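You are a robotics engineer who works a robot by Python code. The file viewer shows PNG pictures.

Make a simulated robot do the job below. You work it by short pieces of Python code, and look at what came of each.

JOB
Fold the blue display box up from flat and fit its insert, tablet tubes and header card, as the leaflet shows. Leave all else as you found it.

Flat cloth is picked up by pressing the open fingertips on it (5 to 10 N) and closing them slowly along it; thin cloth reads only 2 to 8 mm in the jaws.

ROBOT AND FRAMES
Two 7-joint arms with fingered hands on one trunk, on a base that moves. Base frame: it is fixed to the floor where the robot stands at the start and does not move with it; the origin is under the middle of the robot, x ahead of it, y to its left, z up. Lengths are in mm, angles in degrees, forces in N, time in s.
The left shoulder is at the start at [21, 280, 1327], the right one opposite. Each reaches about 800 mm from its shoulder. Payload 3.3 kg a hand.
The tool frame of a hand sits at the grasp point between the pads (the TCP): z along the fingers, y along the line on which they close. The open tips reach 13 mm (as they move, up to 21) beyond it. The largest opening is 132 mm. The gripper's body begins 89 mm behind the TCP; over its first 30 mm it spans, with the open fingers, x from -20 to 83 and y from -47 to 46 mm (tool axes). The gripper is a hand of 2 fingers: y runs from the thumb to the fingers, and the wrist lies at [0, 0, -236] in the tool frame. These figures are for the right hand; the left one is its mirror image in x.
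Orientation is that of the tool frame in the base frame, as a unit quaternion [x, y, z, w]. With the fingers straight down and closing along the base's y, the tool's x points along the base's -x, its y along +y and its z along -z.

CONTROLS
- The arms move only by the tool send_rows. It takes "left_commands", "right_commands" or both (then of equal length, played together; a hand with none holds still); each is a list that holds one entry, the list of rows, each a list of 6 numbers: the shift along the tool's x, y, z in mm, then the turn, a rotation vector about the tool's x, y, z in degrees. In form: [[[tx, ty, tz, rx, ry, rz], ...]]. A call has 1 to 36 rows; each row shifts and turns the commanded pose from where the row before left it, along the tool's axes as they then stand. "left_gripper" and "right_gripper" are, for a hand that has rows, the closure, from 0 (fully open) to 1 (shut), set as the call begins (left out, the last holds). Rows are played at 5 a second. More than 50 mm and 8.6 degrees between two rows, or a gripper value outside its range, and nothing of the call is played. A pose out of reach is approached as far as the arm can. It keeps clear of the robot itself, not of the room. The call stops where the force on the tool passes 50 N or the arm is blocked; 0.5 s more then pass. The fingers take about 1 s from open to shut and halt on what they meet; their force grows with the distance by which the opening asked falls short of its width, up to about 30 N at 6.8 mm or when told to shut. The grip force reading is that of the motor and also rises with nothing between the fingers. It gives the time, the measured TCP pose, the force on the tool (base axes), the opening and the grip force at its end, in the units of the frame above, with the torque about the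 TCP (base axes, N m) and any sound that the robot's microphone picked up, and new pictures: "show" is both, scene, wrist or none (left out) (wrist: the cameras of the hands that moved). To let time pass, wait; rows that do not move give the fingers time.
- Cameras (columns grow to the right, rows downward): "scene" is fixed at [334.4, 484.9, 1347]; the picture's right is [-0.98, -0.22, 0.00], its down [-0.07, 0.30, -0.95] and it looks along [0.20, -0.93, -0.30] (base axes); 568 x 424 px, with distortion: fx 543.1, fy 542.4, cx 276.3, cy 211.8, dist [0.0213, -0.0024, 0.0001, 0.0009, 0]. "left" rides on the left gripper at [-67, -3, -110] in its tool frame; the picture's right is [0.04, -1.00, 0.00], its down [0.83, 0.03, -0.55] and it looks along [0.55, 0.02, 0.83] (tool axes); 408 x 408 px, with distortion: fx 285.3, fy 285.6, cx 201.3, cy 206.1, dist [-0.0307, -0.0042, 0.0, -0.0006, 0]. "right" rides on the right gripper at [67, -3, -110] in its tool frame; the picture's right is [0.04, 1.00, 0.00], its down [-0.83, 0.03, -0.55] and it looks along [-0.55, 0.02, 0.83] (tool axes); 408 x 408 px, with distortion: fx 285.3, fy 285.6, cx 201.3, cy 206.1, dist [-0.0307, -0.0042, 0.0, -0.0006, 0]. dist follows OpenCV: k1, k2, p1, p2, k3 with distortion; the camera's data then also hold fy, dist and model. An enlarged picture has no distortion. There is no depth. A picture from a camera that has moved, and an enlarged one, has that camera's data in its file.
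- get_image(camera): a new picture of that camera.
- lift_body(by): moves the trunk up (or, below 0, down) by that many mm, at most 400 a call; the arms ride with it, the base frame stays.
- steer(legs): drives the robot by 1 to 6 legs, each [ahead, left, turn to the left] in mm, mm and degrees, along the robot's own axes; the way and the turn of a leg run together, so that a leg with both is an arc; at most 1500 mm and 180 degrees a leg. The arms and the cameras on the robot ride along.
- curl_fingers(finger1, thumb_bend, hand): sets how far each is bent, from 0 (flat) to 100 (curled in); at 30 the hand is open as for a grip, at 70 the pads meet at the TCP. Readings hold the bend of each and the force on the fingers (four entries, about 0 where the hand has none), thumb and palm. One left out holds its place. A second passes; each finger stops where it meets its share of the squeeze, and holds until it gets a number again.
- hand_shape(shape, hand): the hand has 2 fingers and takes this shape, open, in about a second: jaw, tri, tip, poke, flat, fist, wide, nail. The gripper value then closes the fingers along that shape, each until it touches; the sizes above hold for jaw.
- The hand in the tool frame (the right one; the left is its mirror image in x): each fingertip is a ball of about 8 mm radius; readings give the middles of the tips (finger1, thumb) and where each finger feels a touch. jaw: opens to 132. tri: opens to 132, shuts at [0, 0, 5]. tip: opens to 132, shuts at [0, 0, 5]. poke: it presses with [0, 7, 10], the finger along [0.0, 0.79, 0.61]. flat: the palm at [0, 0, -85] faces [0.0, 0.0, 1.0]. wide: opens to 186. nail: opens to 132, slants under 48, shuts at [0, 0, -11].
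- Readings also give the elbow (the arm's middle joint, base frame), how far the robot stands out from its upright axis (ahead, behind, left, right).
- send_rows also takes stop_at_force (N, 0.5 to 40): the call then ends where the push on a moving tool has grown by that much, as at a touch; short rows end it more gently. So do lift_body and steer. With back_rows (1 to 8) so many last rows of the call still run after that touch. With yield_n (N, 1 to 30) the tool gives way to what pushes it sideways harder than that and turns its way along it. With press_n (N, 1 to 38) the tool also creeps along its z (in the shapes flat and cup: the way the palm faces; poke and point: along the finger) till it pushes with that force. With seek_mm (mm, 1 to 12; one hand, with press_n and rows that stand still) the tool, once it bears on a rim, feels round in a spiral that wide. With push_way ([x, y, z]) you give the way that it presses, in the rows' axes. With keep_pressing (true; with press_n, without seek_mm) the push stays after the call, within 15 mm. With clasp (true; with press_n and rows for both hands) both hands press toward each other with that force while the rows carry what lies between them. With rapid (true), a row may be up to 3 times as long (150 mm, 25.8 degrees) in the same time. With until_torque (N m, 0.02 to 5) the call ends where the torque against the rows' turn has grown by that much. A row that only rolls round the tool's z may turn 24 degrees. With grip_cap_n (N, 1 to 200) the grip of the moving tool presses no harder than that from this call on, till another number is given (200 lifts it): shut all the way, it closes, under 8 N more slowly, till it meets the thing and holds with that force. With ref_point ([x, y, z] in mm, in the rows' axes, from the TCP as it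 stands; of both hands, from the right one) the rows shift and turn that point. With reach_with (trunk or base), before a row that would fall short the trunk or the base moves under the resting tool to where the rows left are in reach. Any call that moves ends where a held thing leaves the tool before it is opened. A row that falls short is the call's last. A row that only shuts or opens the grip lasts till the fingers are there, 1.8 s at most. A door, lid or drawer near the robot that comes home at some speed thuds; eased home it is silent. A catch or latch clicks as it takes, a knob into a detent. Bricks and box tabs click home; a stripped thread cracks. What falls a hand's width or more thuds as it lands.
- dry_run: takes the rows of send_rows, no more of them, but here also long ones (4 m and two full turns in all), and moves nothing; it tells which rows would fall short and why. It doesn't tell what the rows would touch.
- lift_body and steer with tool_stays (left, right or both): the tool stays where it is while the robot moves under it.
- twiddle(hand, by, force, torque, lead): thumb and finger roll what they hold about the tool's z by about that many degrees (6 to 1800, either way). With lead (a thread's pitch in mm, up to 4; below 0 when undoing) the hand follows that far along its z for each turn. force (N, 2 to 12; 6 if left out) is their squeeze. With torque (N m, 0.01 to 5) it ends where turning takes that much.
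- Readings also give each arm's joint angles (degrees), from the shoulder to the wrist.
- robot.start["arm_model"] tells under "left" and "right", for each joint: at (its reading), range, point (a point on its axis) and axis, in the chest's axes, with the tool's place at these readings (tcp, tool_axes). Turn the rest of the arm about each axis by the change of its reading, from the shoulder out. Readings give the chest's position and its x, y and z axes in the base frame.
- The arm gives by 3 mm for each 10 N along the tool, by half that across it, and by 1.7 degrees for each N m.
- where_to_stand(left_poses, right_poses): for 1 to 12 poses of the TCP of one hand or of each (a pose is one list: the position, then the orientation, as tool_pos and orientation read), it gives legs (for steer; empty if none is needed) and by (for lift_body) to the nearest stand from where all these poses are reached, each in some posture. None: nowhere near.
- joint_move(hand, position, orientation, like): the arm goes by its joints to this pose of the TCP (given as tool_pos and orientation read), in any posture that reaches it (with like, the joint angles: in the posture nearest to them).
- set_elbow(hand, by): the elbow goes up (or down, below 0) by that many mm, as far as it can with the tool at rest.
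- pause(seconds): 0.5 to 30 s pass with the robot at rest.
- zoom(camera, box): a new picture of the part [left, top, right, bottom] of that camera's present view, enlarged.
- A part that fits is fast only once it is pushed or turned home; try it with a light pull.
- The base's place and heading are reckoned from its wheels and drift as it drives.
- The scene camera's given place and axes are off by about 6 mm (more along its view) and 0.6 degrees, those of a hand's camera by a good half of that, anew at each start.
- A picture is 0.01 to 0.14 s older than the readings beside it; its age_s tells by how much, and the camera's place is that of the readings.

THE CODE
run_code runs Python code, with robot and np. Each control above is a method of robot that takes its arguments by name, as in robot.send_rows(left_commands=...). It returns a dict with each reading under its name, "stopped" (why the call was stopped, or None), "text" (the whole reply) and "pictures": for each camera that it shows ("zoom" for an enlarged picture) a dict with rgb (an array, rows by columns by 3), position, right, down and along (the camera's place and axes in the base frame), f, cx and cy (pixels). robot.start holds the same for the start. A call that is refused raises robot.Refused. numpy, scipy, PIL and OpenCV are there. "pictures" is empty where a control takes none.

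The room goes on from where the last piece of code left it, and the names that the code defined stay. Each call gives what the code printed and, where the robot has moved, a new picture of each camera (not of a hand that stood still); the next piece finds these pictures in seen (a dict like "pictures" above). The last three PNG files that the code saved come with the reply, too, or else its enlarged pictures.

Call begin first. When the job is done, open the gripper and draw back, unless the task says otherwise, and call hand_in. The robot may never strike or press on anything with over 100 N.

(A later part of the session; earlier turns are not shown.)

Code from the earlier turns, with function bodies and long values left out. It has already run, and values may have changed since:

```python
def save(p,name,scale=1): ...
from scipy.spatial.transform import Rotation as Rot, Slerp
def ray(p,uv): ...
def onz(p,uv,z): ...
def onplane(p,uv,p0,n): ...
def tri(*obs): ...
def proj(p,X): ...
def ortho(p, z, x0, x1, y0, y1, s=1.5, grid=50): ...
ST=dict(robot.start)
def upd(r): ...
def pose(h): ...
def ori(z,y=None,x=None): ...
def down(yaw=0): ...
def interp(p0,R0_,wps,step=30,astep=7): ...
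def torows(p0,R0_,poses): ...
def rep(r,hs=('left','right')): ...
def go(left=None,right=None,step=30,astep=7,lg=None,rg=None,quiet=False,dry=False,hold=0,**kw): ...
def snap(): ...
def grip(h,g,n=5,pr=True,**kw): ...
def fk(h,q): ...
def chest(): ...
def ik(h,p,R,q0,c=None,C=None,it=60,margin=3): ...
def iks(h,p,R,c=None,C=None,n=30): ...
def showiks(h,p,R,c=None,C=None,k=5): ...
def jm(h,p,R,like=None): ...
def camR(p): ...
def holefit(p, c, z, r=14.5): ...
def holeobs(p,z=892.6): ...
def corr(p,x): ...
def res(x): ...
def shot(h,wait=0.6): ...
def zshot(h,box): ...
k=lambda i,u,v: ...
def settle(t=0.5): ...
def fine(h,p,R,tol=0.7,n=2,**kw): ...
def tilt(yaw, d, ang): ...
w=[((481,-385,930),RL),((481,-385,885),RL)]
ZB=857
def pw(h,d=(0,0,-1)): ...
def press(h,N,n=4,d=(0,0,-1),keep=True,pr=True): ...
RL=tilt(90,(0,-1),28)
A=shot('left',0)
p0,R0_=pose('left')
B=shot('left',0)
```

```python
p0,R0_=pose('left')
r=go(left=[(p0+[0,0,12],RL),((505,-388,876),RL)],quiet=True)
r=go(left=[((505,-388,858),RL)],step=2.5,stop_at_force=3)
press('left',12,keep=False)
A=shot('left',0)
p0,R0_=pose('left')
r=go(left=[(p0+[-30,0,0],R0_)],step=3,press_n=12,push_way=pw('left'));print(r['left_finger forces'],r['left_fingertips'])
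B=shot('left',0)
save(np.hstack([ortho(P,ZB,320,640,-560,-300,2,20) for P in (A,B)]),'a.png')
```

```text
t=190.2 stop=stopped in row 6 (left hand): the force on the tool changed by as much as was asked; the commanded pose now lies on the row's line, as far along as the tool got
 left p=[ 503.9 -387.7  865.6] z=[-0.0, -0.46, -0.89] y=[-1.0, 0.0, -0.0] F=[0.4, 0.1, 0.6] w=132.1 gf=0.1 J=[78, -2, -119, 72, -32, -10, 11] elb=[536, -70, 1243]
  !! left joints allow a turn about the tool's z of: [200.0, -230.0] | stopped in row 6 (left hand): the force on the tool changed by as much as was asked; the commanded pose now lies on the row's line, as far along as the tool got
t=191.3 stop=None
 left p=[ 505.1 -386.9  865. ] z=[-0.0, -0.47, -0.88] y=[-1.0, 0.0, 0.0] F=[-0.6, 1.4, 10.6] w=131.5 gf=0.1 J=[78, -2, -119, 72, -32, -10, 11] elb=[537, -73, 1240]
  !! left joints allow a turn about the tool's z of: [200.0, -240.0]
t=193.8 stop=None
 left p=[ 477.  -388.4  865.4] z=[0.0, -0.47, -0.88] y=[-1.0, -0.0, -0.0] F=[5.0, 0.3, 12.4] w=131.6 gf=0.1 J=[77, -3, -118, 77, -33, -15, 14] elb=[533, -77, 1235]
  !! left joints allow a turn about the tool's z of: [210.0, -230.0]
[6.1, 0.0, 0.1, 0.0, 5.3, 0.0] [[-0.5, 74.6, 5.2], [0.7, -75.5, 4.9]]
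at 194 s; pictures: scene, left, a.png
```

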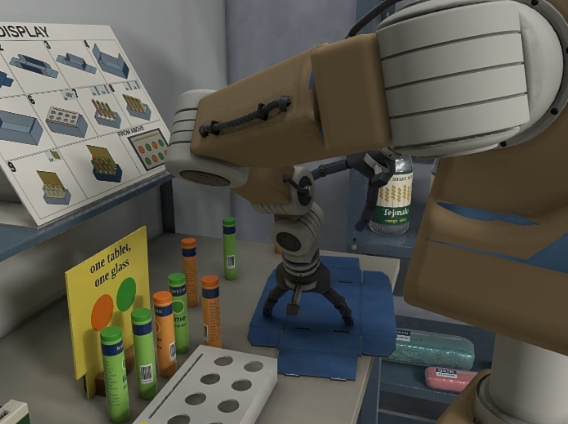

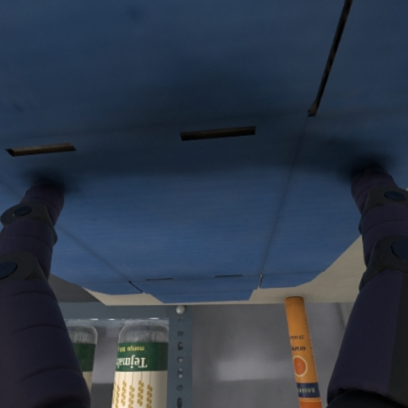

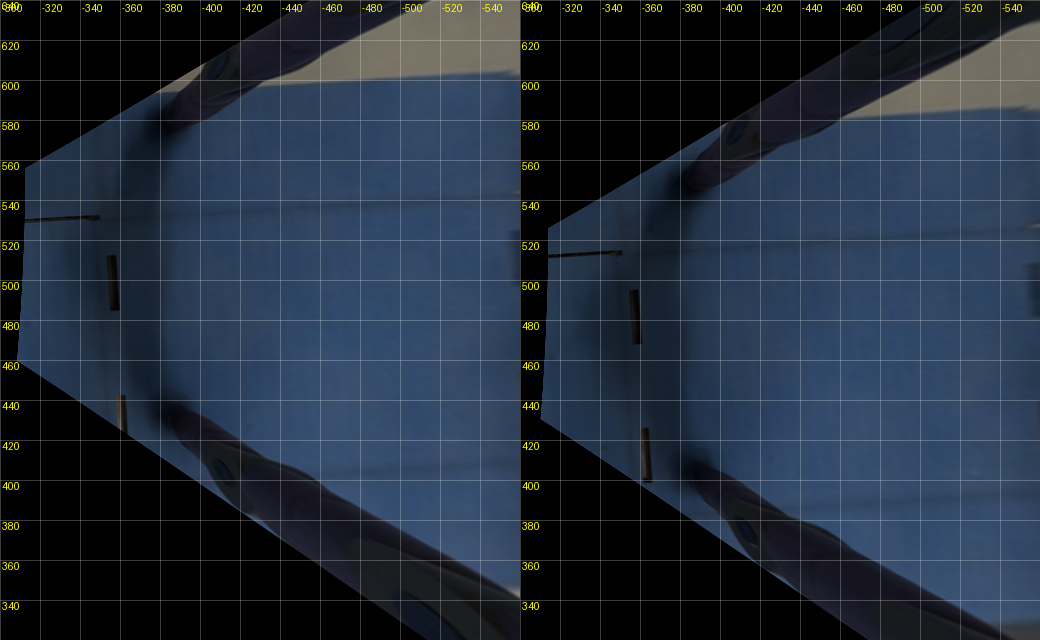

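```python
p0,R0_=pose('left')
r=go(left=[(p0+[0,0,12],RL),((494,-410,876),RL)],quiet=True)
r=go(left=[((494,-410,858),RL)],step=2.5,stop_at_force=3,quiet=True)
press('left',12,keep=False)
p0,R0_=pose('left')
r=go(left=[(p0+[-30,0,0],R0_),(p0+[-34,70,0],R0_)],step=3,press_n=12,push_way=pw('left'))
p0,R0_=pose('left')
r=go(left=[(p0+[0,0,15],RL),((440,-260,1000),down(90))],quiet=True)
B=shot('left')
save(ortho(B,ZB,280,620,-720,-140,2,20),'a.png')
```

```text
t=196.2 stop=stopped in row 5 (left hand): the force on the tool changed by as much as was asked; the commanded pose now lies on the row's line, as far along as the tool got
 left p=[ 493.  -410.8  865.5] z=[0.0, -0.47, -0.88] y=[-1.0, -0.0, 0.0] F=[0.5, -0.2, 0.3] w=132.2 gf=0.0 J=[76, -6, -117, 67, -34, -9, 11] elb=[518, -92, 1236]
  !! left joints allow a turn about the tool's z of: [210.0, -230.0] | stopped in row 5 (left hand): the force on the tool changed by as much as was asked; the commanded pose now lies on the row's line, as far along as the tool got
t=197.4 stop=None
 left p=[ 493.4 -409.9  865.1] z=[0.0, -0.47, -0.88] y=[-1.0, 0.0, 0.0] F=[1.0, 2.0, 10.7] w=131.1 gf=0.0 J=[76, -6, -117, 66, -34, -9, 10] elb=[523, -91, 1235]
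  !! left joints allow a turn about the tool's z of: [200.0, -230.0]
t=204.5 stop=None
 left p=[ 458.1 -341.5  863.9] z=[-0.0, -0.48, -0.88] y=[-1.0, 0.0, -0.0] F=[0.2, -4.3, 11.2] w=132.2 gf=0.1 J=[76, 5, -118, 92, -33, -25, 14] elb=[553, -42, 1231]
  !! left joints allow a turn about the tool's z of: [210.0, -240.0]
at 207 s; pictures: scene, left, a.png
```

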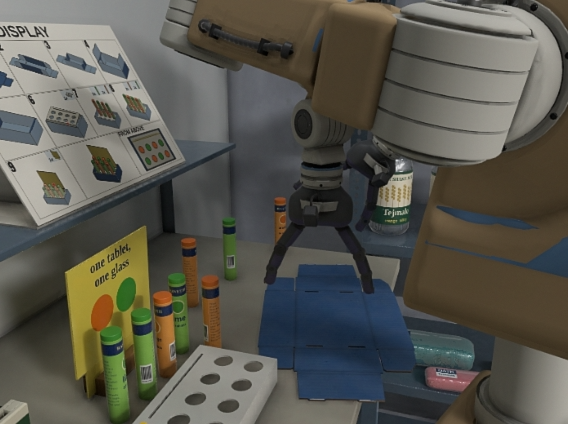

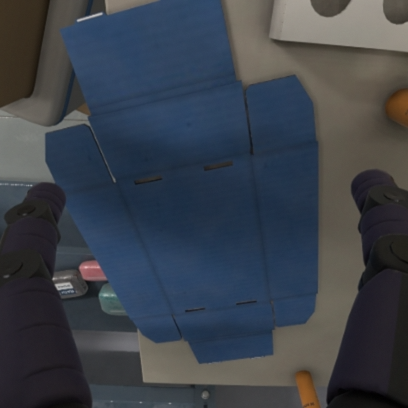

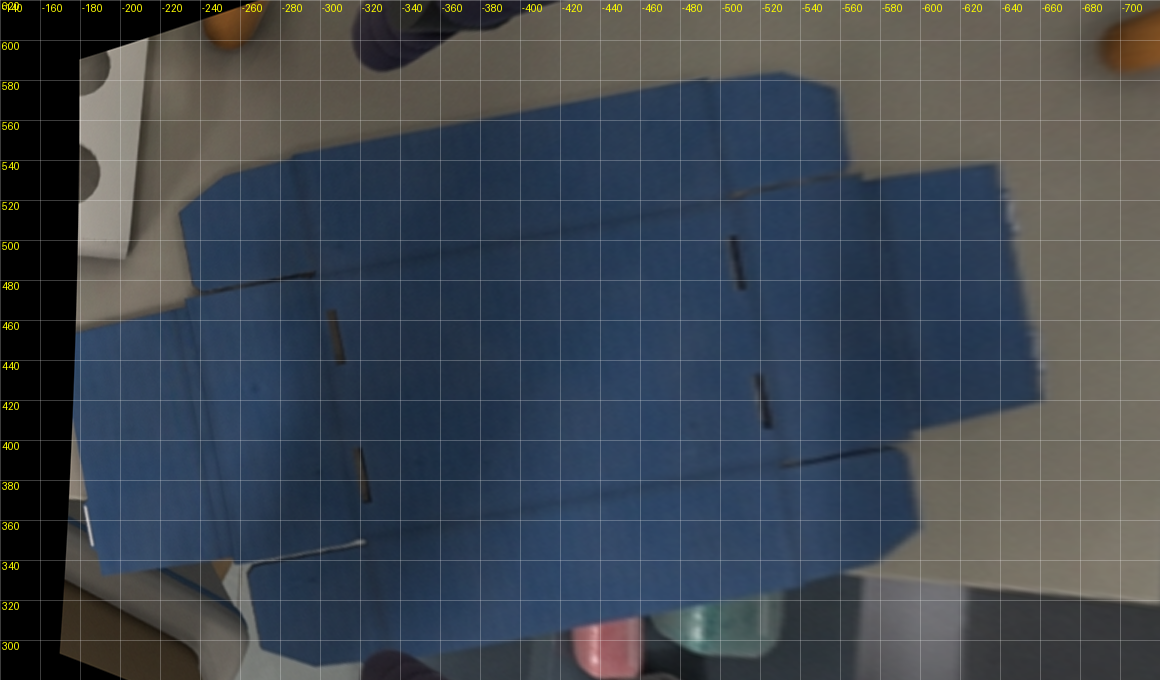

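```python
class Box:
    def __init__(s,cx,cy,ang): s.set(cx,cy,ang)
    def set(s,cx,cy,ang):
        s.c=np.array([cx,cy,ZB],float);s.a=ang;a=np.radians(ang)
        s.u=np.array([-np.sin(a),np.cos(a),0]);s.v=np.array([np.cos(a),np.sin(a),0])
    def __call__(s,u,v,w=0): return s.c+u*s.u+v*s.v+np.array([0,0,w])
    def inv(s,p): d=np.array(p)-s.c;return np.array([d@s.u,d@s.v,d[2]])
BX=Box(435.8,-415,10.6)
def curl(h,f=None,t=None):
    kw={}
    if f is not None:kw['finger1']=f
    if t is not None:kw['thumb_bend']=t
    r=upd(robot.curl_fingers(hand=h,**kw));print(h,'curl',f,t,r[h+'_fingertips'],r[h+'_bend'],r[h+'_finger forces']);return r
for f_,t_ in [(70,0),(70,10),(78,20),(60,100),(0,70),(70,0)]: curl('left',f_,t_);curl('left',f_,t_)
z=robot.zoom(camera='scene',box=[220,170,420,320]);save(z['pictures']['zoom'],'a.png',1.5)
grip('right',0.55,2,pr=False)
r=go(right=[(BX(-60,0,130),down(10.6))])
```

```text
left curl 70 0 [[-0.6, 27.9, 12.0], [-0.8, -99.1, -10.6]] [56.0, 17.0] [0.0, 0.0, 0.1, 0.0, 0.1, 0.0]
left curl 70 0 [[0.2, 7.6, 5.3], [0.4, -101.0, -11.0]] [70.0, 16.0] [0.0, 0.1, 0.1, 0.0, 0.0, 0.1]
left curl 70 10 [[0.2, 7.6, 5.3], [-0.4, -98.1, -9.1]] [70.0, 16.0] [0.1, 0.0, 0.0, 0.0, 0.0, 0.0]
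left curl 70 10 [[0.2, 7.6, 5.3], [-0.4, -98.1, -9.1]] [70.0, 17.0] [0.0, 0.0, 0.0, 0.1, 0.0, 0.0]
left curl 78 20 [[-0.4, -4.9, -5.3], [0.3, -90.1, -2.1]] [78.0, 26.0] [0.0, 0.1, 0.0, 0.0, 0.0, 0.0]
left curl 78 20 [[-0.4, -4.9, -5.3], [0.0, -88.9, -2.0]] [78.0, 27.0] [0.1, 0.0, 0.0, 0.0, 0.0, 0.0]
left curl 60 100 [[0.6, 24.6, 4.5], [-0.5, -51.3, 13.0]] [60.0, 64.0] [0.0, 0.0, 0.0, 0.0, 0.0, 0.1]
left curl 60 100 [[0.6, 24.6, 4.5], [-0.1, 5.6, 2.1]] [60.0, 70.0] [0.1, 0.1, 0.1, 0.0, 0.1, 0.0]
left curl 0 70 [[-0.3, 78.3, -0.4], [-0.1, -7.6, 3.7]] [27.0, 70.0] [0.1, 0.0, 0.1, 0.1, 0.0, 0.0]
left curl 0 70 [[-0.6, 99.5, -10.6], [-0.1, -7.6, 3.7]] [4.0, 70.0] [0.1, 0.0, 0.0, 0.0, 0.1, 0.0]
left curl 70 0 [[0.1, 51.3, 10.9], [0.5, -44.5, 8.3]] [42.0, 56.0] [0.0, 0.0, 0.0, 0.0, 0.0, 0.0]
left curl 70 0 [[0.5, 8.1, 5.5], [-0.4, -78.0, -0.4]] [70.0, 38.0] [0.0, 0.1, 0.0, 0.1, 0.1, 0.1]
t=228.4 stop=None
 right p=[ 447.2 -473.5  988.6] z=[0.0, -0.0, -1.0] y=[-0.18, 0.98, -0.0] F=[-0.1, 0.3, 1.3] w=59.4 gf=0.1 J=[100, 12, -112, 88, -71, 10, 37] elb=[279, -576, 1353]
  !! right joints allow a turn about the tool's z of: [140.0, -220.0]
at 228 s; pictures: scene, right, left, a.png
```

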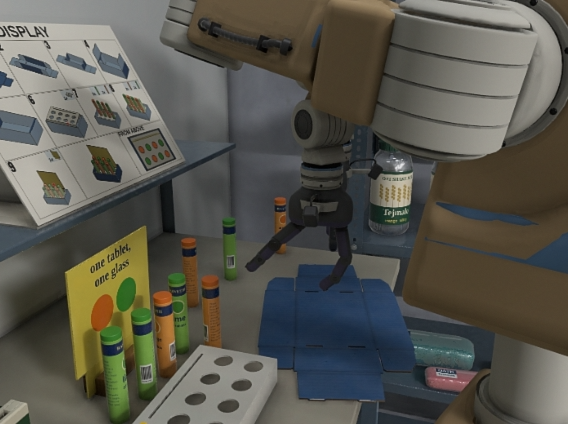

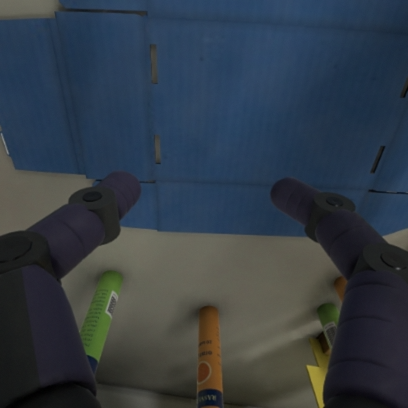

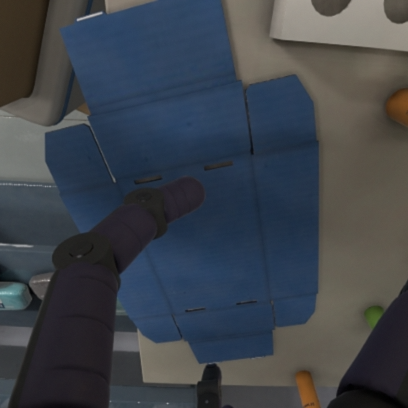

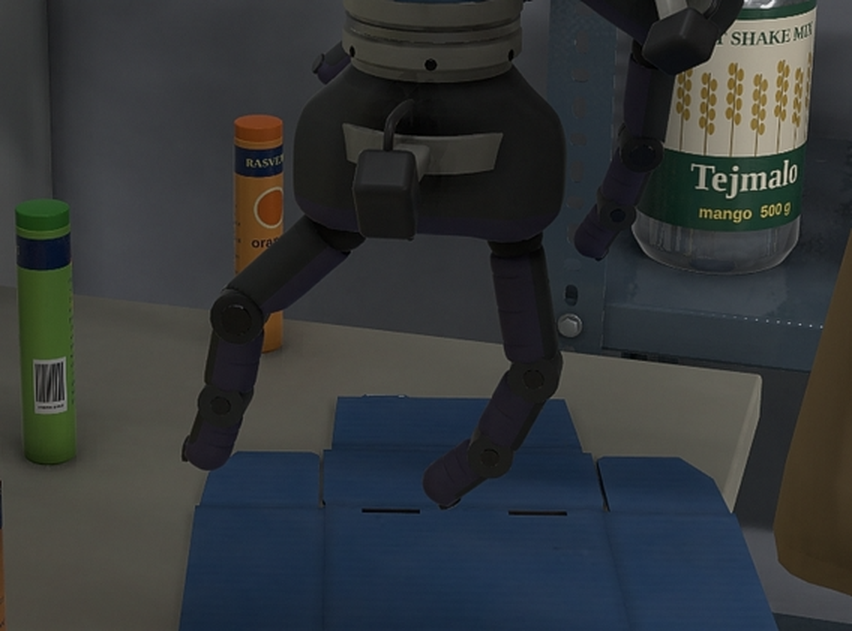

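```python
settle(1);print(ST['left_fingertips'])
RA=shot('right')
r=go(right=[(BX(-60,5,30),down(10.6))])
r=go(right=[(BX(-60,5,5),down(10.6))],step=2.5,stop_at_force=3)
def tilt2(yaw,B,au,av):
    # fingers lean au degrees toward +u and av toward +v of box B
    d=np.tan(np.radians(au))*B.u+np.tan(np.radians(av))*B.v
    if np.linalg.norm(d)<1e-9:return down(yaw)
    Ru=Rot.from_rotvec(np.cross([0,0,-1],B.u)*np.radians(au));Rv=Rot.from_rotvec(np.cross([0,0,-1],B.v)*np.radians(av))
    return Ru*Rv*down(yaw)
def tcp_for(ball,R,tip): return np.array(ball)-R.apply(tip)
F1=np.array([0,8,5.])
RF=tilt2(100.6,BX,-18,12)
def wallball(th,r,side,off=10):
    # ball centre outside a long wall at fold angle th; side -1 front, +1 back ; returns v,w
    a=np.radians(th);return side*(67+r*np.cos(a)+off*np.sin(a)), -1.5+r*np.sin(a)-off*np.cos(a)
w=[(tcp_for(BX(70,-150,50),RF,F1),RF),(tcp_for(BX(70,-150,-16),RF,F1),RF)]
for th in range(-3,130,12):
    v,z=wallball(th,52,-1);w.append((tcp_for(BX(70,v,z),RF,F1),RF))
go(left=w,dry=True)
```

```text
[[0.5, 8.1, 5.5], [-0.1, -104.8, -13.7]]
t=231.3 stop=None
 right p=[ 450.9 -471.5  886.2] z=[-0.01, -0.0, -1.0] y=[-0.18, 0.98, 0.0] F=[0.2, 0.7, 0.0] w=59.4 gf=0.0 J=[88, 8, -119, 76, -61, 4, 31] elb=[290, -551, 1290]
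  !! right joints allow a turn about the tool's z of: [150.0, -220.0]
t=233.8 stop=stopped in row 10 (right hand): the force on the tool changed by as much as was asked; the commanded pose now lies on the row's line, as far along as the tool got
 right p=[ 452.5 -472.8  866.9] z=[-0.0, -0.0, -1.0] y=[-0.18, 0.98, 0.0] F=[0.1, -0.2, 0.5] w=59.4 gf=0.1 J=[85, 6, -120, 72, -59, 4, 29] elb=[292, -545, 1275]
  !! right joints allow a turn about the tool's z of: [160.0, -210.0] | stopped in row 10 (right hand): the force on the tool changed by as much as was asked; the commanded pose now lies on the row's line, as far along as the tool got
left hand would fall short: row 3, 4, 5, 6, 7, 8 (row 3: the arm would meet the robot's body; short by 8.0 mm and 1.0 degrees; no clear posture reaches the last pose from here; it does with the base -71.0 mm ahead and -71.0 to the left; it does with the tool turned by [-8.0, -13.0, 1.0] degrees about the base axes; with reach_with the robot looks for a place from which the rows are in reach)
left fingertips at the last pose, as now bent (base frame): [[381.0, -355.0, 902.0], [483.0, -322.0, 942.0]]
at 234 s; pictures: scene, right
```

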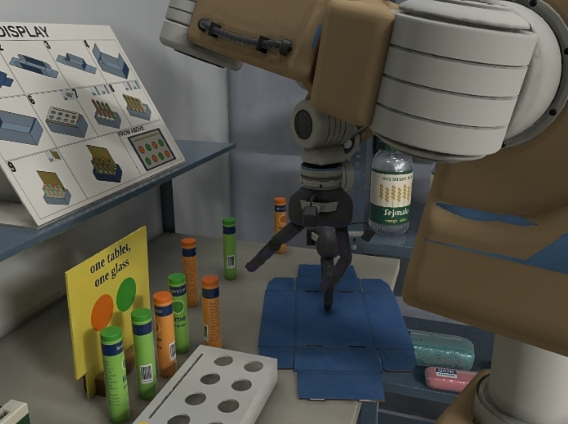

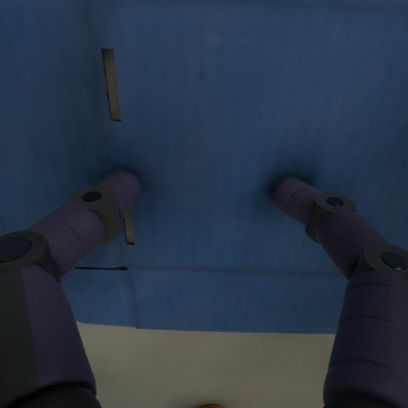

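```python
for au,av,uu in [(-8,10,70),(0,10,70),(-10,6,60),(-5,8,55),(-10,10,50)]:
    RF=tilt2(100.6,BX,au,av)
    w=[(tcp_for(BX(uu,-148,50),RF,F1),RF),(tcp_for(BX(uu,-148,-19),RF,F1),RF)]
    for th in range(-6,130,12):
        v,z=wallball(th,52,-1);w.append((tcp_for(BX(uu,v,z),RF,F1),RF))
    print(au,av,uu,'thumb',w[1][0]+RF.apply([0,-105,-14]));go(left=w,dry=True)
```

```text
-8 10 70 thumb [ 382.6 -348.3  876. ]
left hand would fall short: row 3, 4, 5, 6, 7, 8 (row 3: the arm would meet the robot's body; short by 17.0 mm and 1.0 degrees; no clear posture reaches the last pose from here; it does with the base -71.0 mm ahead and -71.0 to the left; it does with the tool turned by [-12.0, 8.0, -3.0] degrees about the base axes; with reach_with the robot looks for a place from which the rows are in reach)
left fingertips at the last pose, as now bent (base frame): [[379.0, -355.0, 904.0], [483.0, -330.0, 941.0]]
0 10 70 thumb [ 383.6 -353.6  876.3]
left hand would fall short: row 3, 4, 5, 6, 7, 8 (row 3: the arm would meet the robot's body; short by 27.0 mm and 2.0 degrees; no clear posture reaches the last pose from here; it does with the base 0.0 mm ahead and -100.0 to the left; it does with the tool turned by [-29.0, -5.0, -5.0] degrees about the base axes; with reach_with the robot looks for a place from which the rows are in reach)
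left fingertips at the last pose, as now bent (base frame): [[379.0, -355.0, 903.0], [484.0, -335.0, 942.0]]
-10 6 60 thumb [ 386.8 -357.7  868.2]
left hand would fall short: row 3, 4, 5, 6, 7, 8 (row 3: the arm would meet the robot's body; short by 8.0 mm and 1.0 degrees; no clear posture reaches the last pose from here; it does with the base -71.0 mm ahead and -71.0 to the left; it does with the tool turned by [-15.0, -3.0, -2.0] degrees about the base axes; with reach_with the robot looks for a place from which the rows are in reach)
left fingertips at the last pose, as now bent (base frame): [[381.0, -365.0, 904.0], [487.0, -339.0, 934.0]]
-5 8 55 thumb [ 387.  -365.1  872.4]
left hand would fall short: row 3, 4, 5, 6, 7, 8 (row 3: the arm would meet the robot's body; short by 19.0 mm and 1.0 degrees; no clear posture reaches the last pose from here; it does with the base -71.0 mm ahead and -71.0 to the left; it does with the tool turned by [-12.0, 8.0, -2.0] degrees about the base axes; with reach_with the robot looks for a place from which the rows are in reach)
left fingertips at the last pose, as now bent (base frame): [[382.0, -370.0, 903.0], [487.0, -347.0, 938.0]]
-10 10 50 thumb [ 386.  -366.7  875.8]
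left hand would fall short: row 3, 4, 5, 6, 7, 8 (row 3: the arm would meet the robot's body; short by 19.0 mm and 2.0 degrees; no clear posture reaches the last pose from here; it does with the base -71.0 mm ahead and -71.0 to the left; it does with the tool turned by [-12.0, 8.0, -4.0] degrees about the base axes; with reach_with the robot looks for a place from which the rows are in reach)
left fingertips at the last pose, as now bent (base frame): [[383.0, -375.0, 904.0], [487.0, -348.0, 941.0]]
at 234 s; pictures: scene
```

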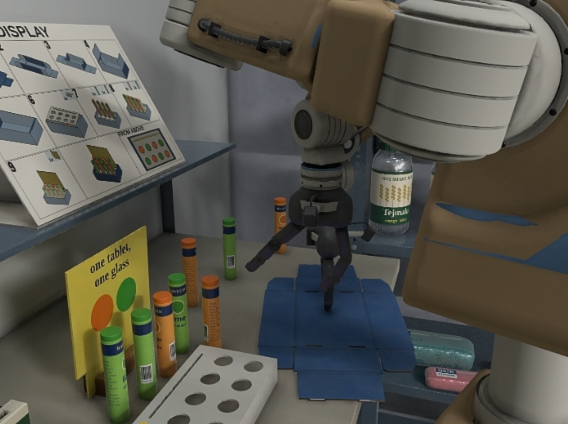

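```python
for au,av,uu in [(-25,9,80),(-32,10,80),(-40,10,80),(-30,6,85)]:
    RF=tilt2(100.6,BX,au,av)
    w=[(tcp_for(BX(uu,-148,50),RF,F1),RF),(tcp_for(BX(uu,-148,-19),RF,F1),RF)]
    for th in range(-6,130,12):
        v,z=wallball(th,52,-1);w.append((tcp_for(BX(uu,v,z),RF,F1),RF))
    print(au,av,uu,'thumb',w[1][0]+RF.apply([0,-105,-14]));go(left=w,dry=True)
```

```text
-25 9 80 thumb [ 379.6 -328.5  871. ]
left hand would fall short: row 3, 4, 5, 6, 7 (row 3: the arm would meet the robot's body; short by 5.0 mm and 1.0 degrees; another posture of the arm reaches the last pose; with reach_with the robot looks for a place from which the rows are in reach)
left fingertips at the last pose, as now bent (base frame): [[377.0, -345.0, 904.0], [480.0, -310.0, 937.0]]
-32 10 80 thumb [ 378.  -323.8  870.5]
left hand would fall short: row 4, 5, 6, 7 (row 4: the arm would meet the robot's body; short by 28.0 mm and 5.0 degrees; another posture of the arm reaches the last pose; with reach_with the robot looks for a place from which the rows are in reach)
left fingertips at the last pose, as now bent (base frame): [[377.0, -345.0, 904.0], [478.0, -306.0, 936.0]]
-40 10 80 thumb [ 377.2 -319.5  867.4]
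left hand would fall short: row 4, 5, 6, 7 (row 4: the arm would meet the robot's body; short by 19.0 mm and 4.0 degrees; another posture of the arm reaches the last pose; with reach_with the robot looks for a place from which the rows are in reach)
left fingertips at the last pose, as now bent (base frame): [[377.0, -345.0, 903.0], [478.0, -301.0, 933.0]]
-30 6 85 thumb [ 380.4 -323.3  864.6]
left hand would fall short: row 4, 5, 6, 7 (row 4: the arm would meet the robot's body; short by 18.0 mm and 3.0 degrees; another posture of the arm reaches the last pose; with reach_with the robot looks for a place from which the rows are in reach)
left fingertips at the last pose, as now bent (base frame): [[376.0, -340.0, 903.0], [481.0, -305.0, 930.0]]
at 234 s; pictures: scene
```

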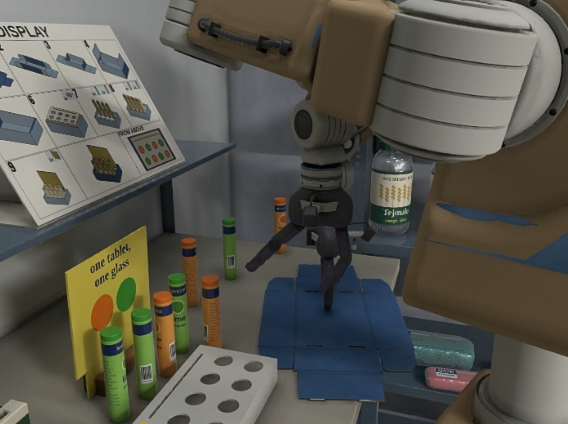

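```python
r=go(right=[(BX(-60,5,130),down(10.6))],quiet=True)
r=upd(robot.steer(legs=[[-52,-77,0],[0,0,8.3]]));rep(r);print(r['robot x, y, heading'])
r=go(left=[((430,-260,1000),down(100))],right=[((440,-490,1000),down(10))])
A=shot('left');B=shot('right',0)
save(ortho(A,ZB,280,620,-720,-140,2,20),'a.png');save(ortho(B,ZB,280,620,-720,-140,2,20),'b.png')
```

```text
t=236.9 stop=None
 left p=[ 369.6 -260.   995.2] z=[-0.0, 0.01, -1.0] y=[-0.99, -0.15, -0.0] F=[0.5, -0.3, -0.3] w=98.3 gf=0.1 J=[102, -5, -106, 101, -71, 8, 44] elb=[435, -80, 1365]
 right p=[ 412.5 -471.2  988.6] z=[0.0, 0.0, -1.0] y=[-0.33, 0.94, 0.0] F=[0.3, 0.0, -0.5] w=59.4 gf=0.1 J=[99, 12, -111, 86, -71, 10, 36] elb=[254, -597, 1350]
[68.0, -191.2, -19.8]
t=237.9 stop=None
 left p=[ 428.5 -259.5 1002.4] z=[-0.01, -0.0, -1.0] y=[-0.98, -0.17, 0.01] F=[0.6, 0.0, 1.3] w=98.4 gf=0.0 J=[104, -2, -112, 92, -67, 13, 33] elb=[441, -67, 1379]
 right p=[ 439.5 -490.6  999.4] z=[0.0, 0.0, -1.0] y=[-0.18, 0.98, 0.0] F=[0.2, -0.2, 0.8] w=59.4 gf=0.1 J=[102, 10, -115, 77, -70, 16, 38] elb=[260, -583, 1361]
  !! left joints allow a turn about the tool's z of: [190.0, -140.0] | right joints allow a turn about the tool's z of: [140.0, -230.0]
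at 238 s; pictures: scene, right, left, a.png, b.png
```

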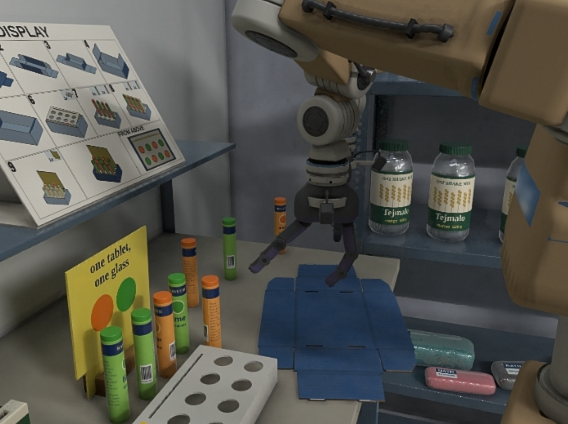

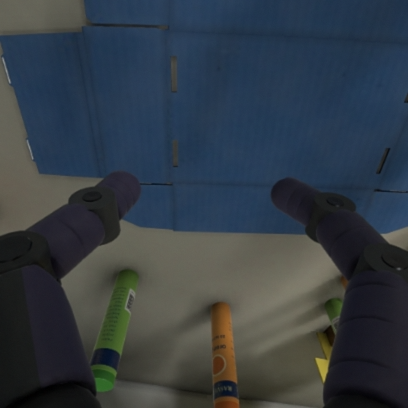

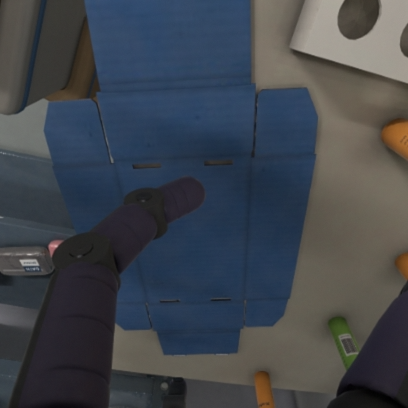

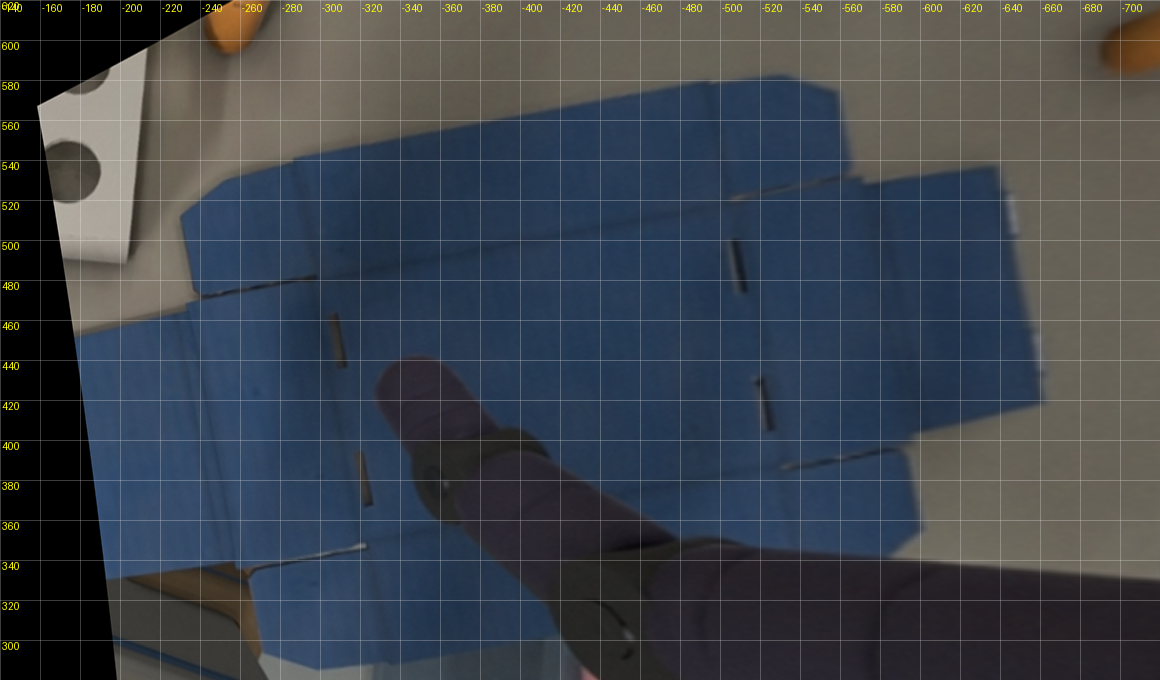

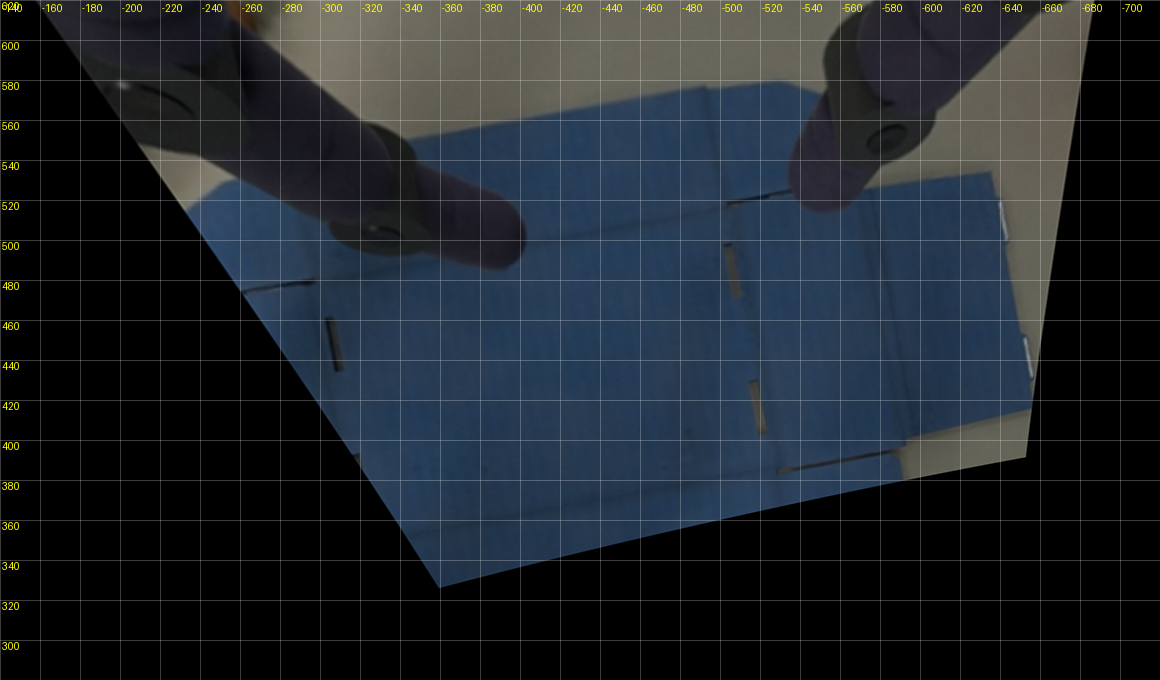

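```python
BX.set(434,-415,10.6)
r=go(right=[(BX(-55,5,25),down(10.6))])
r=go(right=[(BX(-55,5,3),down(10.6))],step=2.5,stop_at_force=3)
for au,av,uu in [(-15,10,75),(-22,10,75)]:
    RF=tilt2(100.6,BX,au,av)
    w=[(tcp_for(BX(uu,-148,50),RF,F1),RF),(tcp_for(BX(uu,-148,-19),RF,F1),RF)]
    for th in range(-6,130,12):
        v,z=wallball(th,52,-1);w.append((tcp_for(BX(uu,v,z),RF,F1),RF))
    print(au,av,uu,'thumb',w[1][0]+RF.apply([0,-105,-14]));go(left=w,dry=True)
```

```text
t=239.8 stop=None
 right p=[ 450.1 -467.4  882.7] z=[-0.0, -0.0, -1.0] y=[-0.18, 0.98, -0.0] F=[0.1, -0.4, 0.0] w=59.4 gf=0.0 J=[86, 0, -121, 58, -61, 12, 33] elb=[277, -534, 1281]
  !! right joints allow a turn about the tool's z of: [170.0, -220.0]
t=241.9 stop=stopped in row 8 (right hand): the force on the tool changed by as much as was asked; the commanded pose now lies on the row's line, as far along as the tool got
 right p=[ 449.  -468.3  868.2] z=[-0.0, -0.0, -1.0] y=[-0.19, 0.98, -0.0] F=[0.4, 1.4, -0.6] w=59.4 gf=0.0 J=[84, -1, -122, 55, -59, 12, 31] elb=[276, -534, 1269]
  !! right joints allow a turn about the tool's z of: [250.0, -220.0] | stopped in row 8 (right hand): the force on the tool changed by as much as was asked; the commanded pose now lies on the row's line, as far along as the tool got
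-15 10 75 thumb [ 379.  -338.9  875. ]
left hand would fall short: row 5, 6, 7 (row 5: the arm would meet the robot's body; short by 8.0 mm and 1.0 degrees; another posture of the arm reaches the last pose; with reach_with the robot looks for a place from which the rows are in reach)
left fingertips at the last pose, as now bent (base frame): [[377.0, -350.0, 904.0], [480.0, -320.0, 941.0]]
-22 10 75 thumb [ 378.2 -334.5  873.5]
left hand would fall short: row 6, 7 (row 6: the arm would meet the robot's body; short by 18.0 mm and 2.0 degrees; another posture of the arm reaches the last pose; with reach_with the robot looks for a place from which the rows are in reach)
left fingertips at the last pose, as now bent (base frame): [[377.0, -350.0, 904.0], [479.0, -316.0, 940.0]]
at 242 s; pictures: scene, right
```

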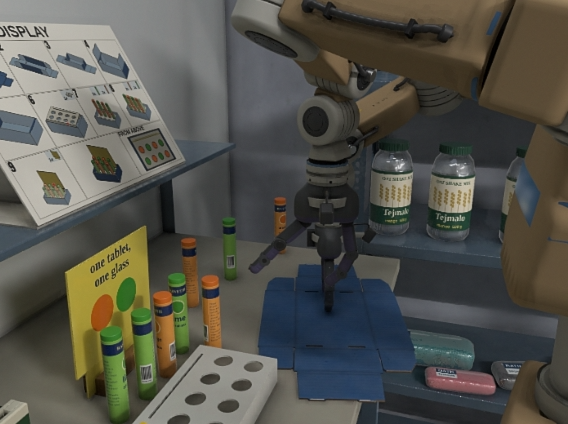

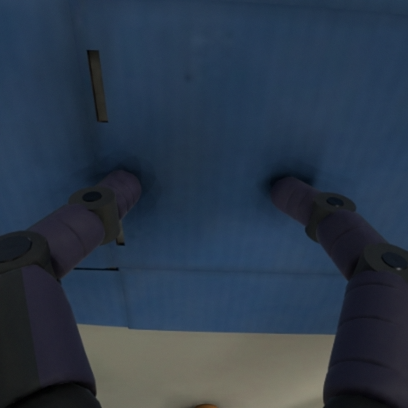

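```python
for au,av,uu in [(-12,6,70),(-8,7,70),(-15,6,60),(-12,7,55)]:
    RF=tilt2(100.6,BX,au,av)
    w=[(tcp_for(BX(uu,-144,50),RF,F1),RF),(tcp_for(BX(uu,-144,-18),RF,F1),RF)]
    for th in range(-6,130,12):
        v,z=wallball(th,52,-1);w.append((tcp_for(BX(uu,v,z),RF,F1),RF))
    print(au,av,uu,'thumb',w[1][0]+RF.apply([0,-105,-14]));r=go(left=w,dry=True)
```

```text
-12 6 70 thumb [ 386.9 -346.1  869. ]
left hand would fall short: row 6, 7 (row 6: the arm would meet the robot's body; short by 29.0 mm and 2.0 degrees; another posture of the arm reaches the last pose; with reach_with the robot looks for a place from which the rows are in reach)
left fingertips at the last pose, as now bent (base frame): [[378.0, -355.0, 904.0], [484.0, -328.0, 934.0]]
-8 7 70 thumb [ 386.7 -348.   871.3]
left hand would fall short: row 5, 6, 7, 10 (row 5: the arm would meet the robot's body; short by 19.0 mm and 1.0 degrees; the last pose is in reach with the trunk moved by -50.0 mm; with reach_with the robot looks for a place from which the rows are in reach)
left fingertips at the last pose, as now bent (base frame): [[378.0, -354.0, 904.0], [484.0, -330.0, 937.0]]
-15 6 60 thumb [ 388.5 -354.4  868.7]
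left hand would fall short: row 6, 7 (row 6: the arm would meet the robot's body; short by 29.0 mm and 2.0 degrees; another posture of the arm reaches the last pose; with reach_with the robot looks for a place from which the rows are in reach)
left fingertips at the last pose, as now bent (base frame): [[380.0, -364.0, 904.0], [485.0, -336.0, 934.0]]
-12 7 55 thumb [ 389.1 -360.6  870.9]
left hand would fall short: row 5, 6, 7 (row 5: the arm would meet the robot's body; short by 29.0 mm and 2.0 degrees; another posture of the arm reaches the last pose; with reach_with the robot looks for a place from which the rows are in reach)
left fingertips at the last pose, as now bent (base frame): [[380.0, -369.0, 904.0], [486.0, -342.0, 936.0]]
at 242 s; pictures: scene
```

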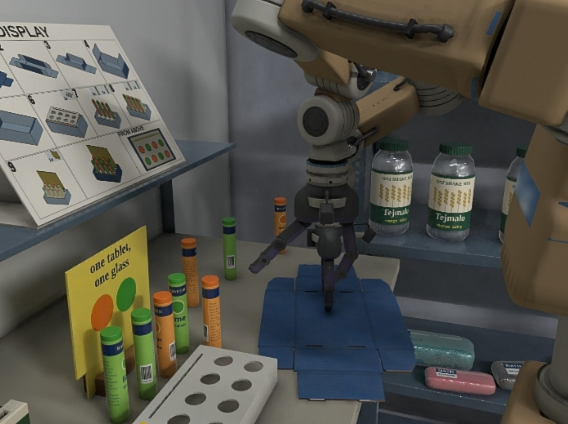

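```python
r=go(right=[(BX(-55,5,110),down(10.6))],quiet=True)
r=upd(robot.lift_body(by=-60));rep(r);print(r['chest position'])
for au,av,uu in [(-12,8,70),(-18,10,75)]:
    RF=tilt2(100.6,BX,au,av)
    w=[(tcp_for(BX(uu,-144,50),RF,F1),RF),(tcp_for(BX(uu,-144,-18),RF,F1),RF)]
    for th in range(-6,130,12):
        v,z=wallball(th,52,-1);w.append((tcp_for(BX(uu,v,z),RF,F1),RF))
    print(au,av,uu,'thumb',w[1][0]+RF.apply([0,-105,-14]));r=go(left=w,dry=True)
    showiks('left',w[1][0],RF)
```

```text
t=244.5 stop=None
 left p=[ 429.3 -259.4  942.1] z=[-0.0, -0.0, -1.0] y=[-0.98, -0.17, 0.0] F=[-0.8, 0.8, 0.2] w=98.4 gf=0.1 J=[94, 1, -96, 88, -84, 4, 28] elb=[451, -59, 1270]
 right p=[ 447.7 -469.2  906.2] z=[0.0, -0.0, -1.0] y=[-0.19, 0.98, -0.0] F=[-0.2, -0.2, -0.1] w=59.8 gf=0.0 J=[88, 6, -96, 64, -83, 0, 28] elb=[272, -566, 1239]
[77.0, -195.5, 1255.0]
-12 8 70 thumb [ 385.7 -345.5  872.8]
left hand would fall short: row 5, 6, 7 (row 5: the arm would meet the robot's body; short by 8.0 mm and 1.0 degrees; another posture of the arm reaches the last pose; with reach_with the robot looks for a place from which the rows are in reach)
left fingertips at the last pose, as now bent (base frame): [[377.0, -355.0, 903.0], [482.0, -328.0, 936.0]]
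left [ 286.5 -370.1  844.9] 6
    [  17.  -17.  -62.   89.  -11. -101.  -74.] [ 236.  -70. 1000.]
    [  18.  -17.  -64.   90.   -4. -101.  -79.] [ 239.  -69. 1000.]
    [  17.  -18.  -60.   89.  -17. -101.  -70.] [ 234.  -71. 1000.]
    [  20.  -16.  -69.   89.   10. -101.  -88.] [ 245.  -69. 1001.]
    [  23.  -17.  -77.   87.   35. -102. -104.] [ 255.  -76. 1008.]
-18 10 75 thumb [ 382.6 -336.3  875.5]
left hand would fall short: row 6, 7 (row 6: the arm would meet the robot's body; short by 26.0 mm and 3.0 degrees; another posture of the arm reaches the last pose; with reach_with the robot looks for a place from which the rows are in reach)
left fingertips at the last pose, as now bent (base frame): [[376.0, -350.0, 903.0], [479.0, -319.0, 939.0]]
left [ 285.2 -364.6  845. ] 9
    [ 18. -11. -68.  96. -10. -97. -69.] [248. -44. 990.]
    [ 17. -13. -63.  96. -25. -98. -60.] [242. -47. 990.]
    [ 20. -10. -73.  97.   5. -97. -78.] [255. -43. 991.]
    [ 15. -17. -53.  92. -55. -99. -40.] [229. -64. 996.]
    [  26.  -13.  -88.   92.   54.  -99. -110.] [ 271.  -64. 1006.]
at 245 s; pictures: scene, right, left
```

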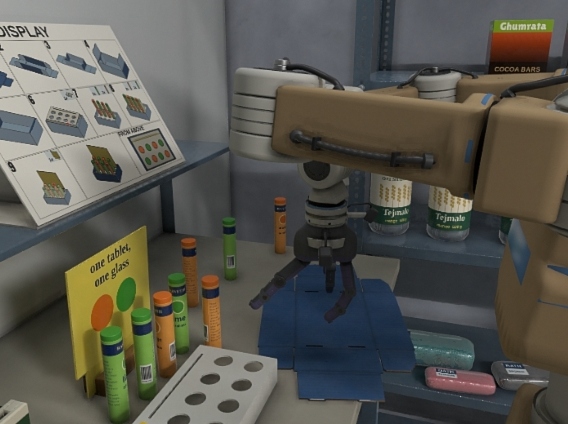

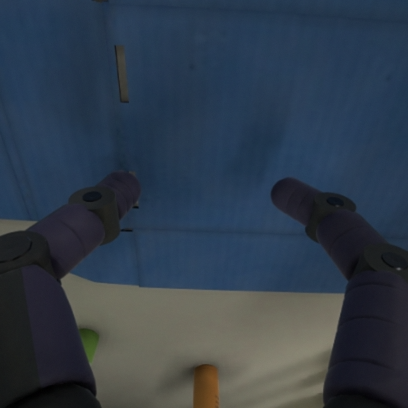

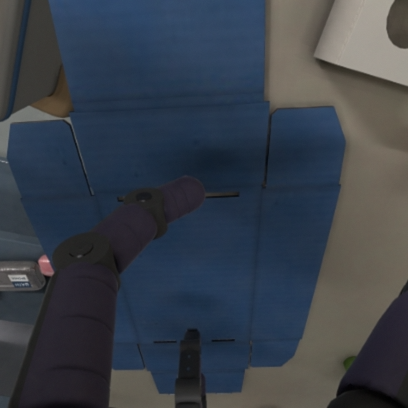

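```python
for au,av,yy in [(-12,8,-365),(-22,8,-365),(-12,0,-365),(-12,8,-300)]:
    RF=tilt2(100.6,BX,au,av)
    w=[((390,yy,845),RF,5)]+[((380-10*i,yy,845),RF,1) for i in range(15)]
    print(au,av,yy);r=go(left=w,dry=True)
```

```text
-12 8 -365
left hand would fall short: row 6, 7, 8, 9, 10, 11, 12, 13, 14, 15, 16, 17, 18, 19, 20 (row 6: the arm would meet the robot's body; short by 9.0 mm and 0.0 degrees; no clear posture reaches the last pose from here; it does with the base -71.0 mm ahead and -71.0 to the left; it does with the tool turned by [-29.0, -6.0, -4.0] degrees about the base axes; with reach_with the robot looks for a place from which the rows are in reach)
left fingertips at the last pose, as now bent (base frame): [[232.0, -368.0, 838.0], [338.0, -341.0, 872.0]]
-22 8 -365
left hand would fall short: row 13, 14, 15, 16, 17, 18, 19, 20 (row 13: the arm would meet the robot's body; short by 6.0 mm and 0.0 degrees; no clear posture reaches the last pose from here; it does with the base -71.0 mm ahead and -71.0 to the left; it does with the tool turned by [-14.0, -3.0, -2.0] degrees about the base axes; with reach_with the robot looks for a place from which the rows are in reach)
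left fingertips at the last pose, as now bent (base frame): [[233.0, -369.0, 840.0], [337.0, -336.0, 872.0]]
-12 0 -365
left hand would fall short: row 13, 14, 15, 16, 17, 18, 19, 20 (row 13: the arm would meet the robot's body; short by 10.0 mm and 0.0 degrees; no clear posture reaches the last pose from here; it does with the base -71.0 mm ahead and -71.0 to the left; it does with the tool turned by [-15.0, -3.0, 0.0] degrees about the base axes; with reach_with the robot looks for a place from which the rows are in reach)
left fingertips at the last pose, as now bent (base frame): [[232.0, -368.0, 840.0], [342.0, -343.0, 859.0]]
-12 8 -300
left hand would fall short: row 15, 16, 17, 18, 19, 20 (row 15: the arm would meet the robot's body; short by 11.0 mm and 0.0 degrees; the last pose is in reach with the trunk moved by 50.0 mm; with reach_with the robot looks for a place from which the rows are in reach)
left fingertips at the last pose, as now bent (base frame): [[233.0, -303.0, 838.0], [338.0, -276.0, 872.0]]
at 245 s; pictures: scene
```

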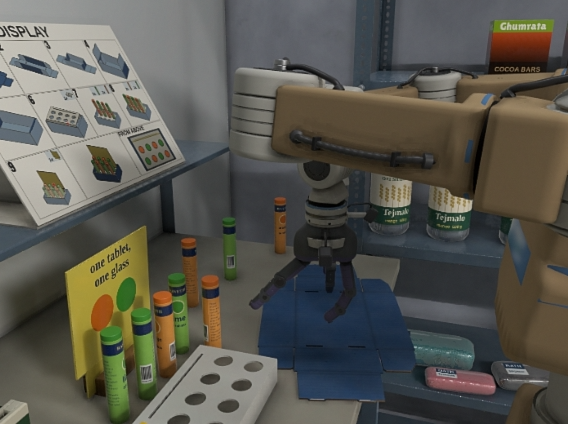

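```python
r=go(right=[(BX(-70,-20,130),down(10.6))],quiet=True)
r=upd(robot.lift_body(by=40));rep(r)
r=upd(robot.hand_shape(shape='jaw',hand='left'));grip('left',0.45,3)
r=go(left=[(BX(55,8,110),down(10.6)),(BX(55,8,8),down(10.6))],dry=True)
RF=tilt2(100.6,BX,15,9);uu=-35
w=[(tcp_for(BX(uu,-142,100),RF,F1),RF),(tcp_for(BX(uu,-142,-18),RF,F1),RF)]
for th in range(-6,130,24):
    v,z=wallball(th,52,-1);w.append((tcp_for(BX(uu,v,z),RF,F1),RF))
r=go(right=w,dry=True)
showiks('right',w[1][0],RF,k=8)
```

```text
t=246.7 stop=None
 left p=[ 429.8 -260.2  981.8] z=[-0.0, -0.0, -1.0] y=[-0.98, -0.17, 0.0] F=[0.7, -0.5, 0.4] w=98.4 gf=0.0 J=[94, 0, -96, 88, -84, 3, 27] elb=[450, -60, 1309]
 right p=[ 428.3 -488.5 1026.8] z=[0.0, -0.0, -1.0] y=[-0.19, 0.98, -0.0] F=[-0.9, 0.5, 0.7] w=59.2 gf=0.1 J=[102, 13, -100, 79, -85, 12, 36] elb=[251, -595, 1346]
left 0.45 t 249.8 [[0.7, 43.1, 4.8], [0.1, -44.8, 5.5]] [48.0, 48.0] 72.7 0.0 [0.1, 0.1, 0.1, 0.0, 0.0, 0.0] None
left hand would fall short: row 10, 11, 12, 13, 16, 17 (row 10: the arm would meet the robot's body; short by 7.0 mm and 6.0 degrees; the last pose is in reach with the trunk moved by -500.0 mm; with reach_with the robot looks for a place from which the rows are in reach)
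left fingertips at the last pose, as now bent (base frame): [[423.0, -316.0, 859.0], [440.0, -403.0, 859.0]]
every row is in reach
right fingertips at the last pose, as now bent (base frame): [[357.0, -463.0, 903.0], [431.0, -453.0, 914.0]]
right [ 308.2 -475.8  845. ] 10
    [   2.   -9.   -2.  109.   24. -111.  131.] [  50. -429. 1009.]
    [ 42.  38. -57. 102. -81. -25. -72.] [ 109. -670. 1122.]
    [ 42.  38. -57. 102. -81. -25. -72.] [ 109. -670. 1122.]
    [ 42.  38. -57. 102. -81. -25. -72.] [ 109. -670. 1122.]
    [ 43.  38. -59. 102. -80. -24. -71.] [ 110. -673. 1126.]
    [ 47.  40. -65. 103. -76. -22. -70.] [ 115. -680. 1138.]
    [ 67.  42. -96. 106. -57. -14. -63.] [ 142. -698. 1199.]
    [  90.   33. -134.  108.  -31.   -7.  -52.] [ 191. -681. 1274.]
at 250 s; pictures: scene, right, left
```

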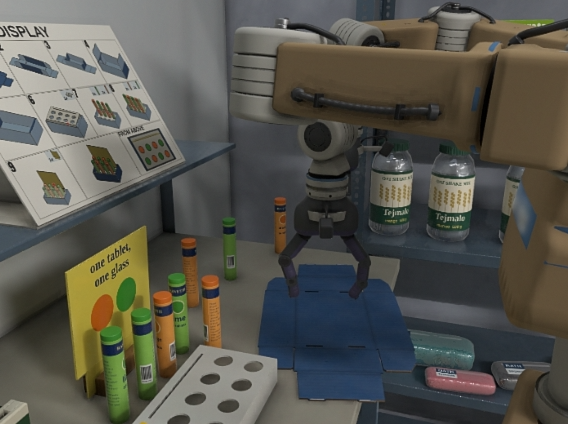

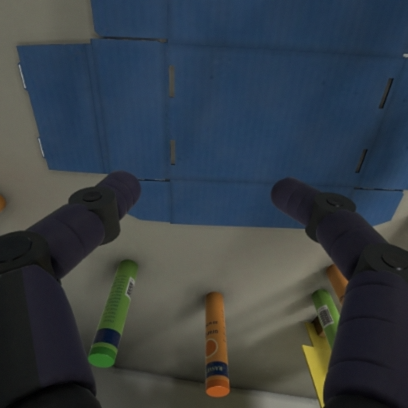

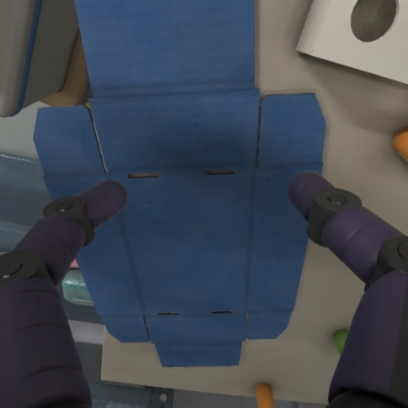

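```python
r=go(right=[((430,-400,1040),tilt2(10.6,BX,0,12))],left=[((400,-150,1040),down(100))])
r=upd(robot.steer(legs=[[0,0,-12.5]]));rep(r);print(r['robot x, y, heading'])
curl('left',70,0);settle(2)
RH=tilt2(10.6,BX,0,12)
r=go(left=[((400,-260,1000),down(100))],right=[(BX(-55,0,110),RH)])
A=shot('left')
save(ortho(A,ZB,280,620,-720,-140,1.5,20),'a.png')
r=go(right=[(BX(-55,5,8),RH)],dry=True)
```

```text
t=252.0 stop=None
 left p=[ 399.2 -149.  1038.3] z=[-0.0, -0.0, -1.0] y=[-0.99, -0.17, 0.0] F=[-0.6, -0.8, -0.8] w=72.8 gf=0.0 J=[116, 18, -108, 126, -68, 14, 46] elb=[456, 38, 1410]
 right p=[ 428.4 -399.4 1041.3] z=[0.2, 0.04, -0.98] y=[-0.18, 0.98, 0.01] F=[-0.2, 0.2, 0.1] w=59.2 gf=0.0 J=[110, 9, -106, 100, -67, 7, 62] elb=[252, -576, 1387]
  !! left joints allow a turn about the tool's z of: [220.0, -120.0] | right joints allow a turn about the tool's z of: [110.0, -250.0]
t=253.3 stop=None
 left p=[ 400.5 -221.1 1038.6] z=[-0.0, 0.0, -1.0] y=[-1.0, 0.05, 0.0] F=[-0.4, -1.4, 0.4] w=72.8 gf=0.0 J=[116, 18, -108, 126, -69, 14, 46] elb=[495, -51, 1408]
 right p=[ 374.8 -472.1 1040.7] z=[0.21, -0.0, -0.98] y=[0.04, 1.0, 0.01] F=[0.4, 0.1, 0.6] w=59.2 gf=0.0 J=[110, 9, -106, 100, -67, 6, 62] elb=[166, -603, 1388]
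[67.7, -189.1, -32.3]
left curl 70 0 [[-0.1, 13.2, 6.0], [-0.6, -72.4, 1.3]] [67.0, 40.0] [0.0, 0.0, 0.0, 0.0, 0.0, 0.0]
t=258.0 stop=None
 left p=[ 398.5 -259.  1001.3] z=[0.0, -0.0, -1.0] y=[-0.99, -0.17, -0.0] F=[-0.2, -0.1, -0.4] w=96.8 gf=0.0 J=[109, 11, -110, 116, -68, 9, 56] elb=[491, -92, 1378]
 right p=[ 445.1 -467.9  965.6] z=[0.2, 0.04, -0.98] y=[-0.18, 0.98, 0.0] F=[0.9, 0.4, -0.5] w=59.2 gf=0.0 J=[100, -3, -116, 72, -57, 10, 36] elb=[203, -561, 1332]
  !! left joints allow a turn about the tool's z of: [230.0, -120.0] | right joints allow a turn about the tool's z of: [150.0, -230.0]
every row is in reach
right fingertips at the last pose, as now bent (base frame): [[442.0, -433.0, 862.0], [456.0, -507.0, 862.0]]
at 259 s; pictures: scene, right, left, a.png
```

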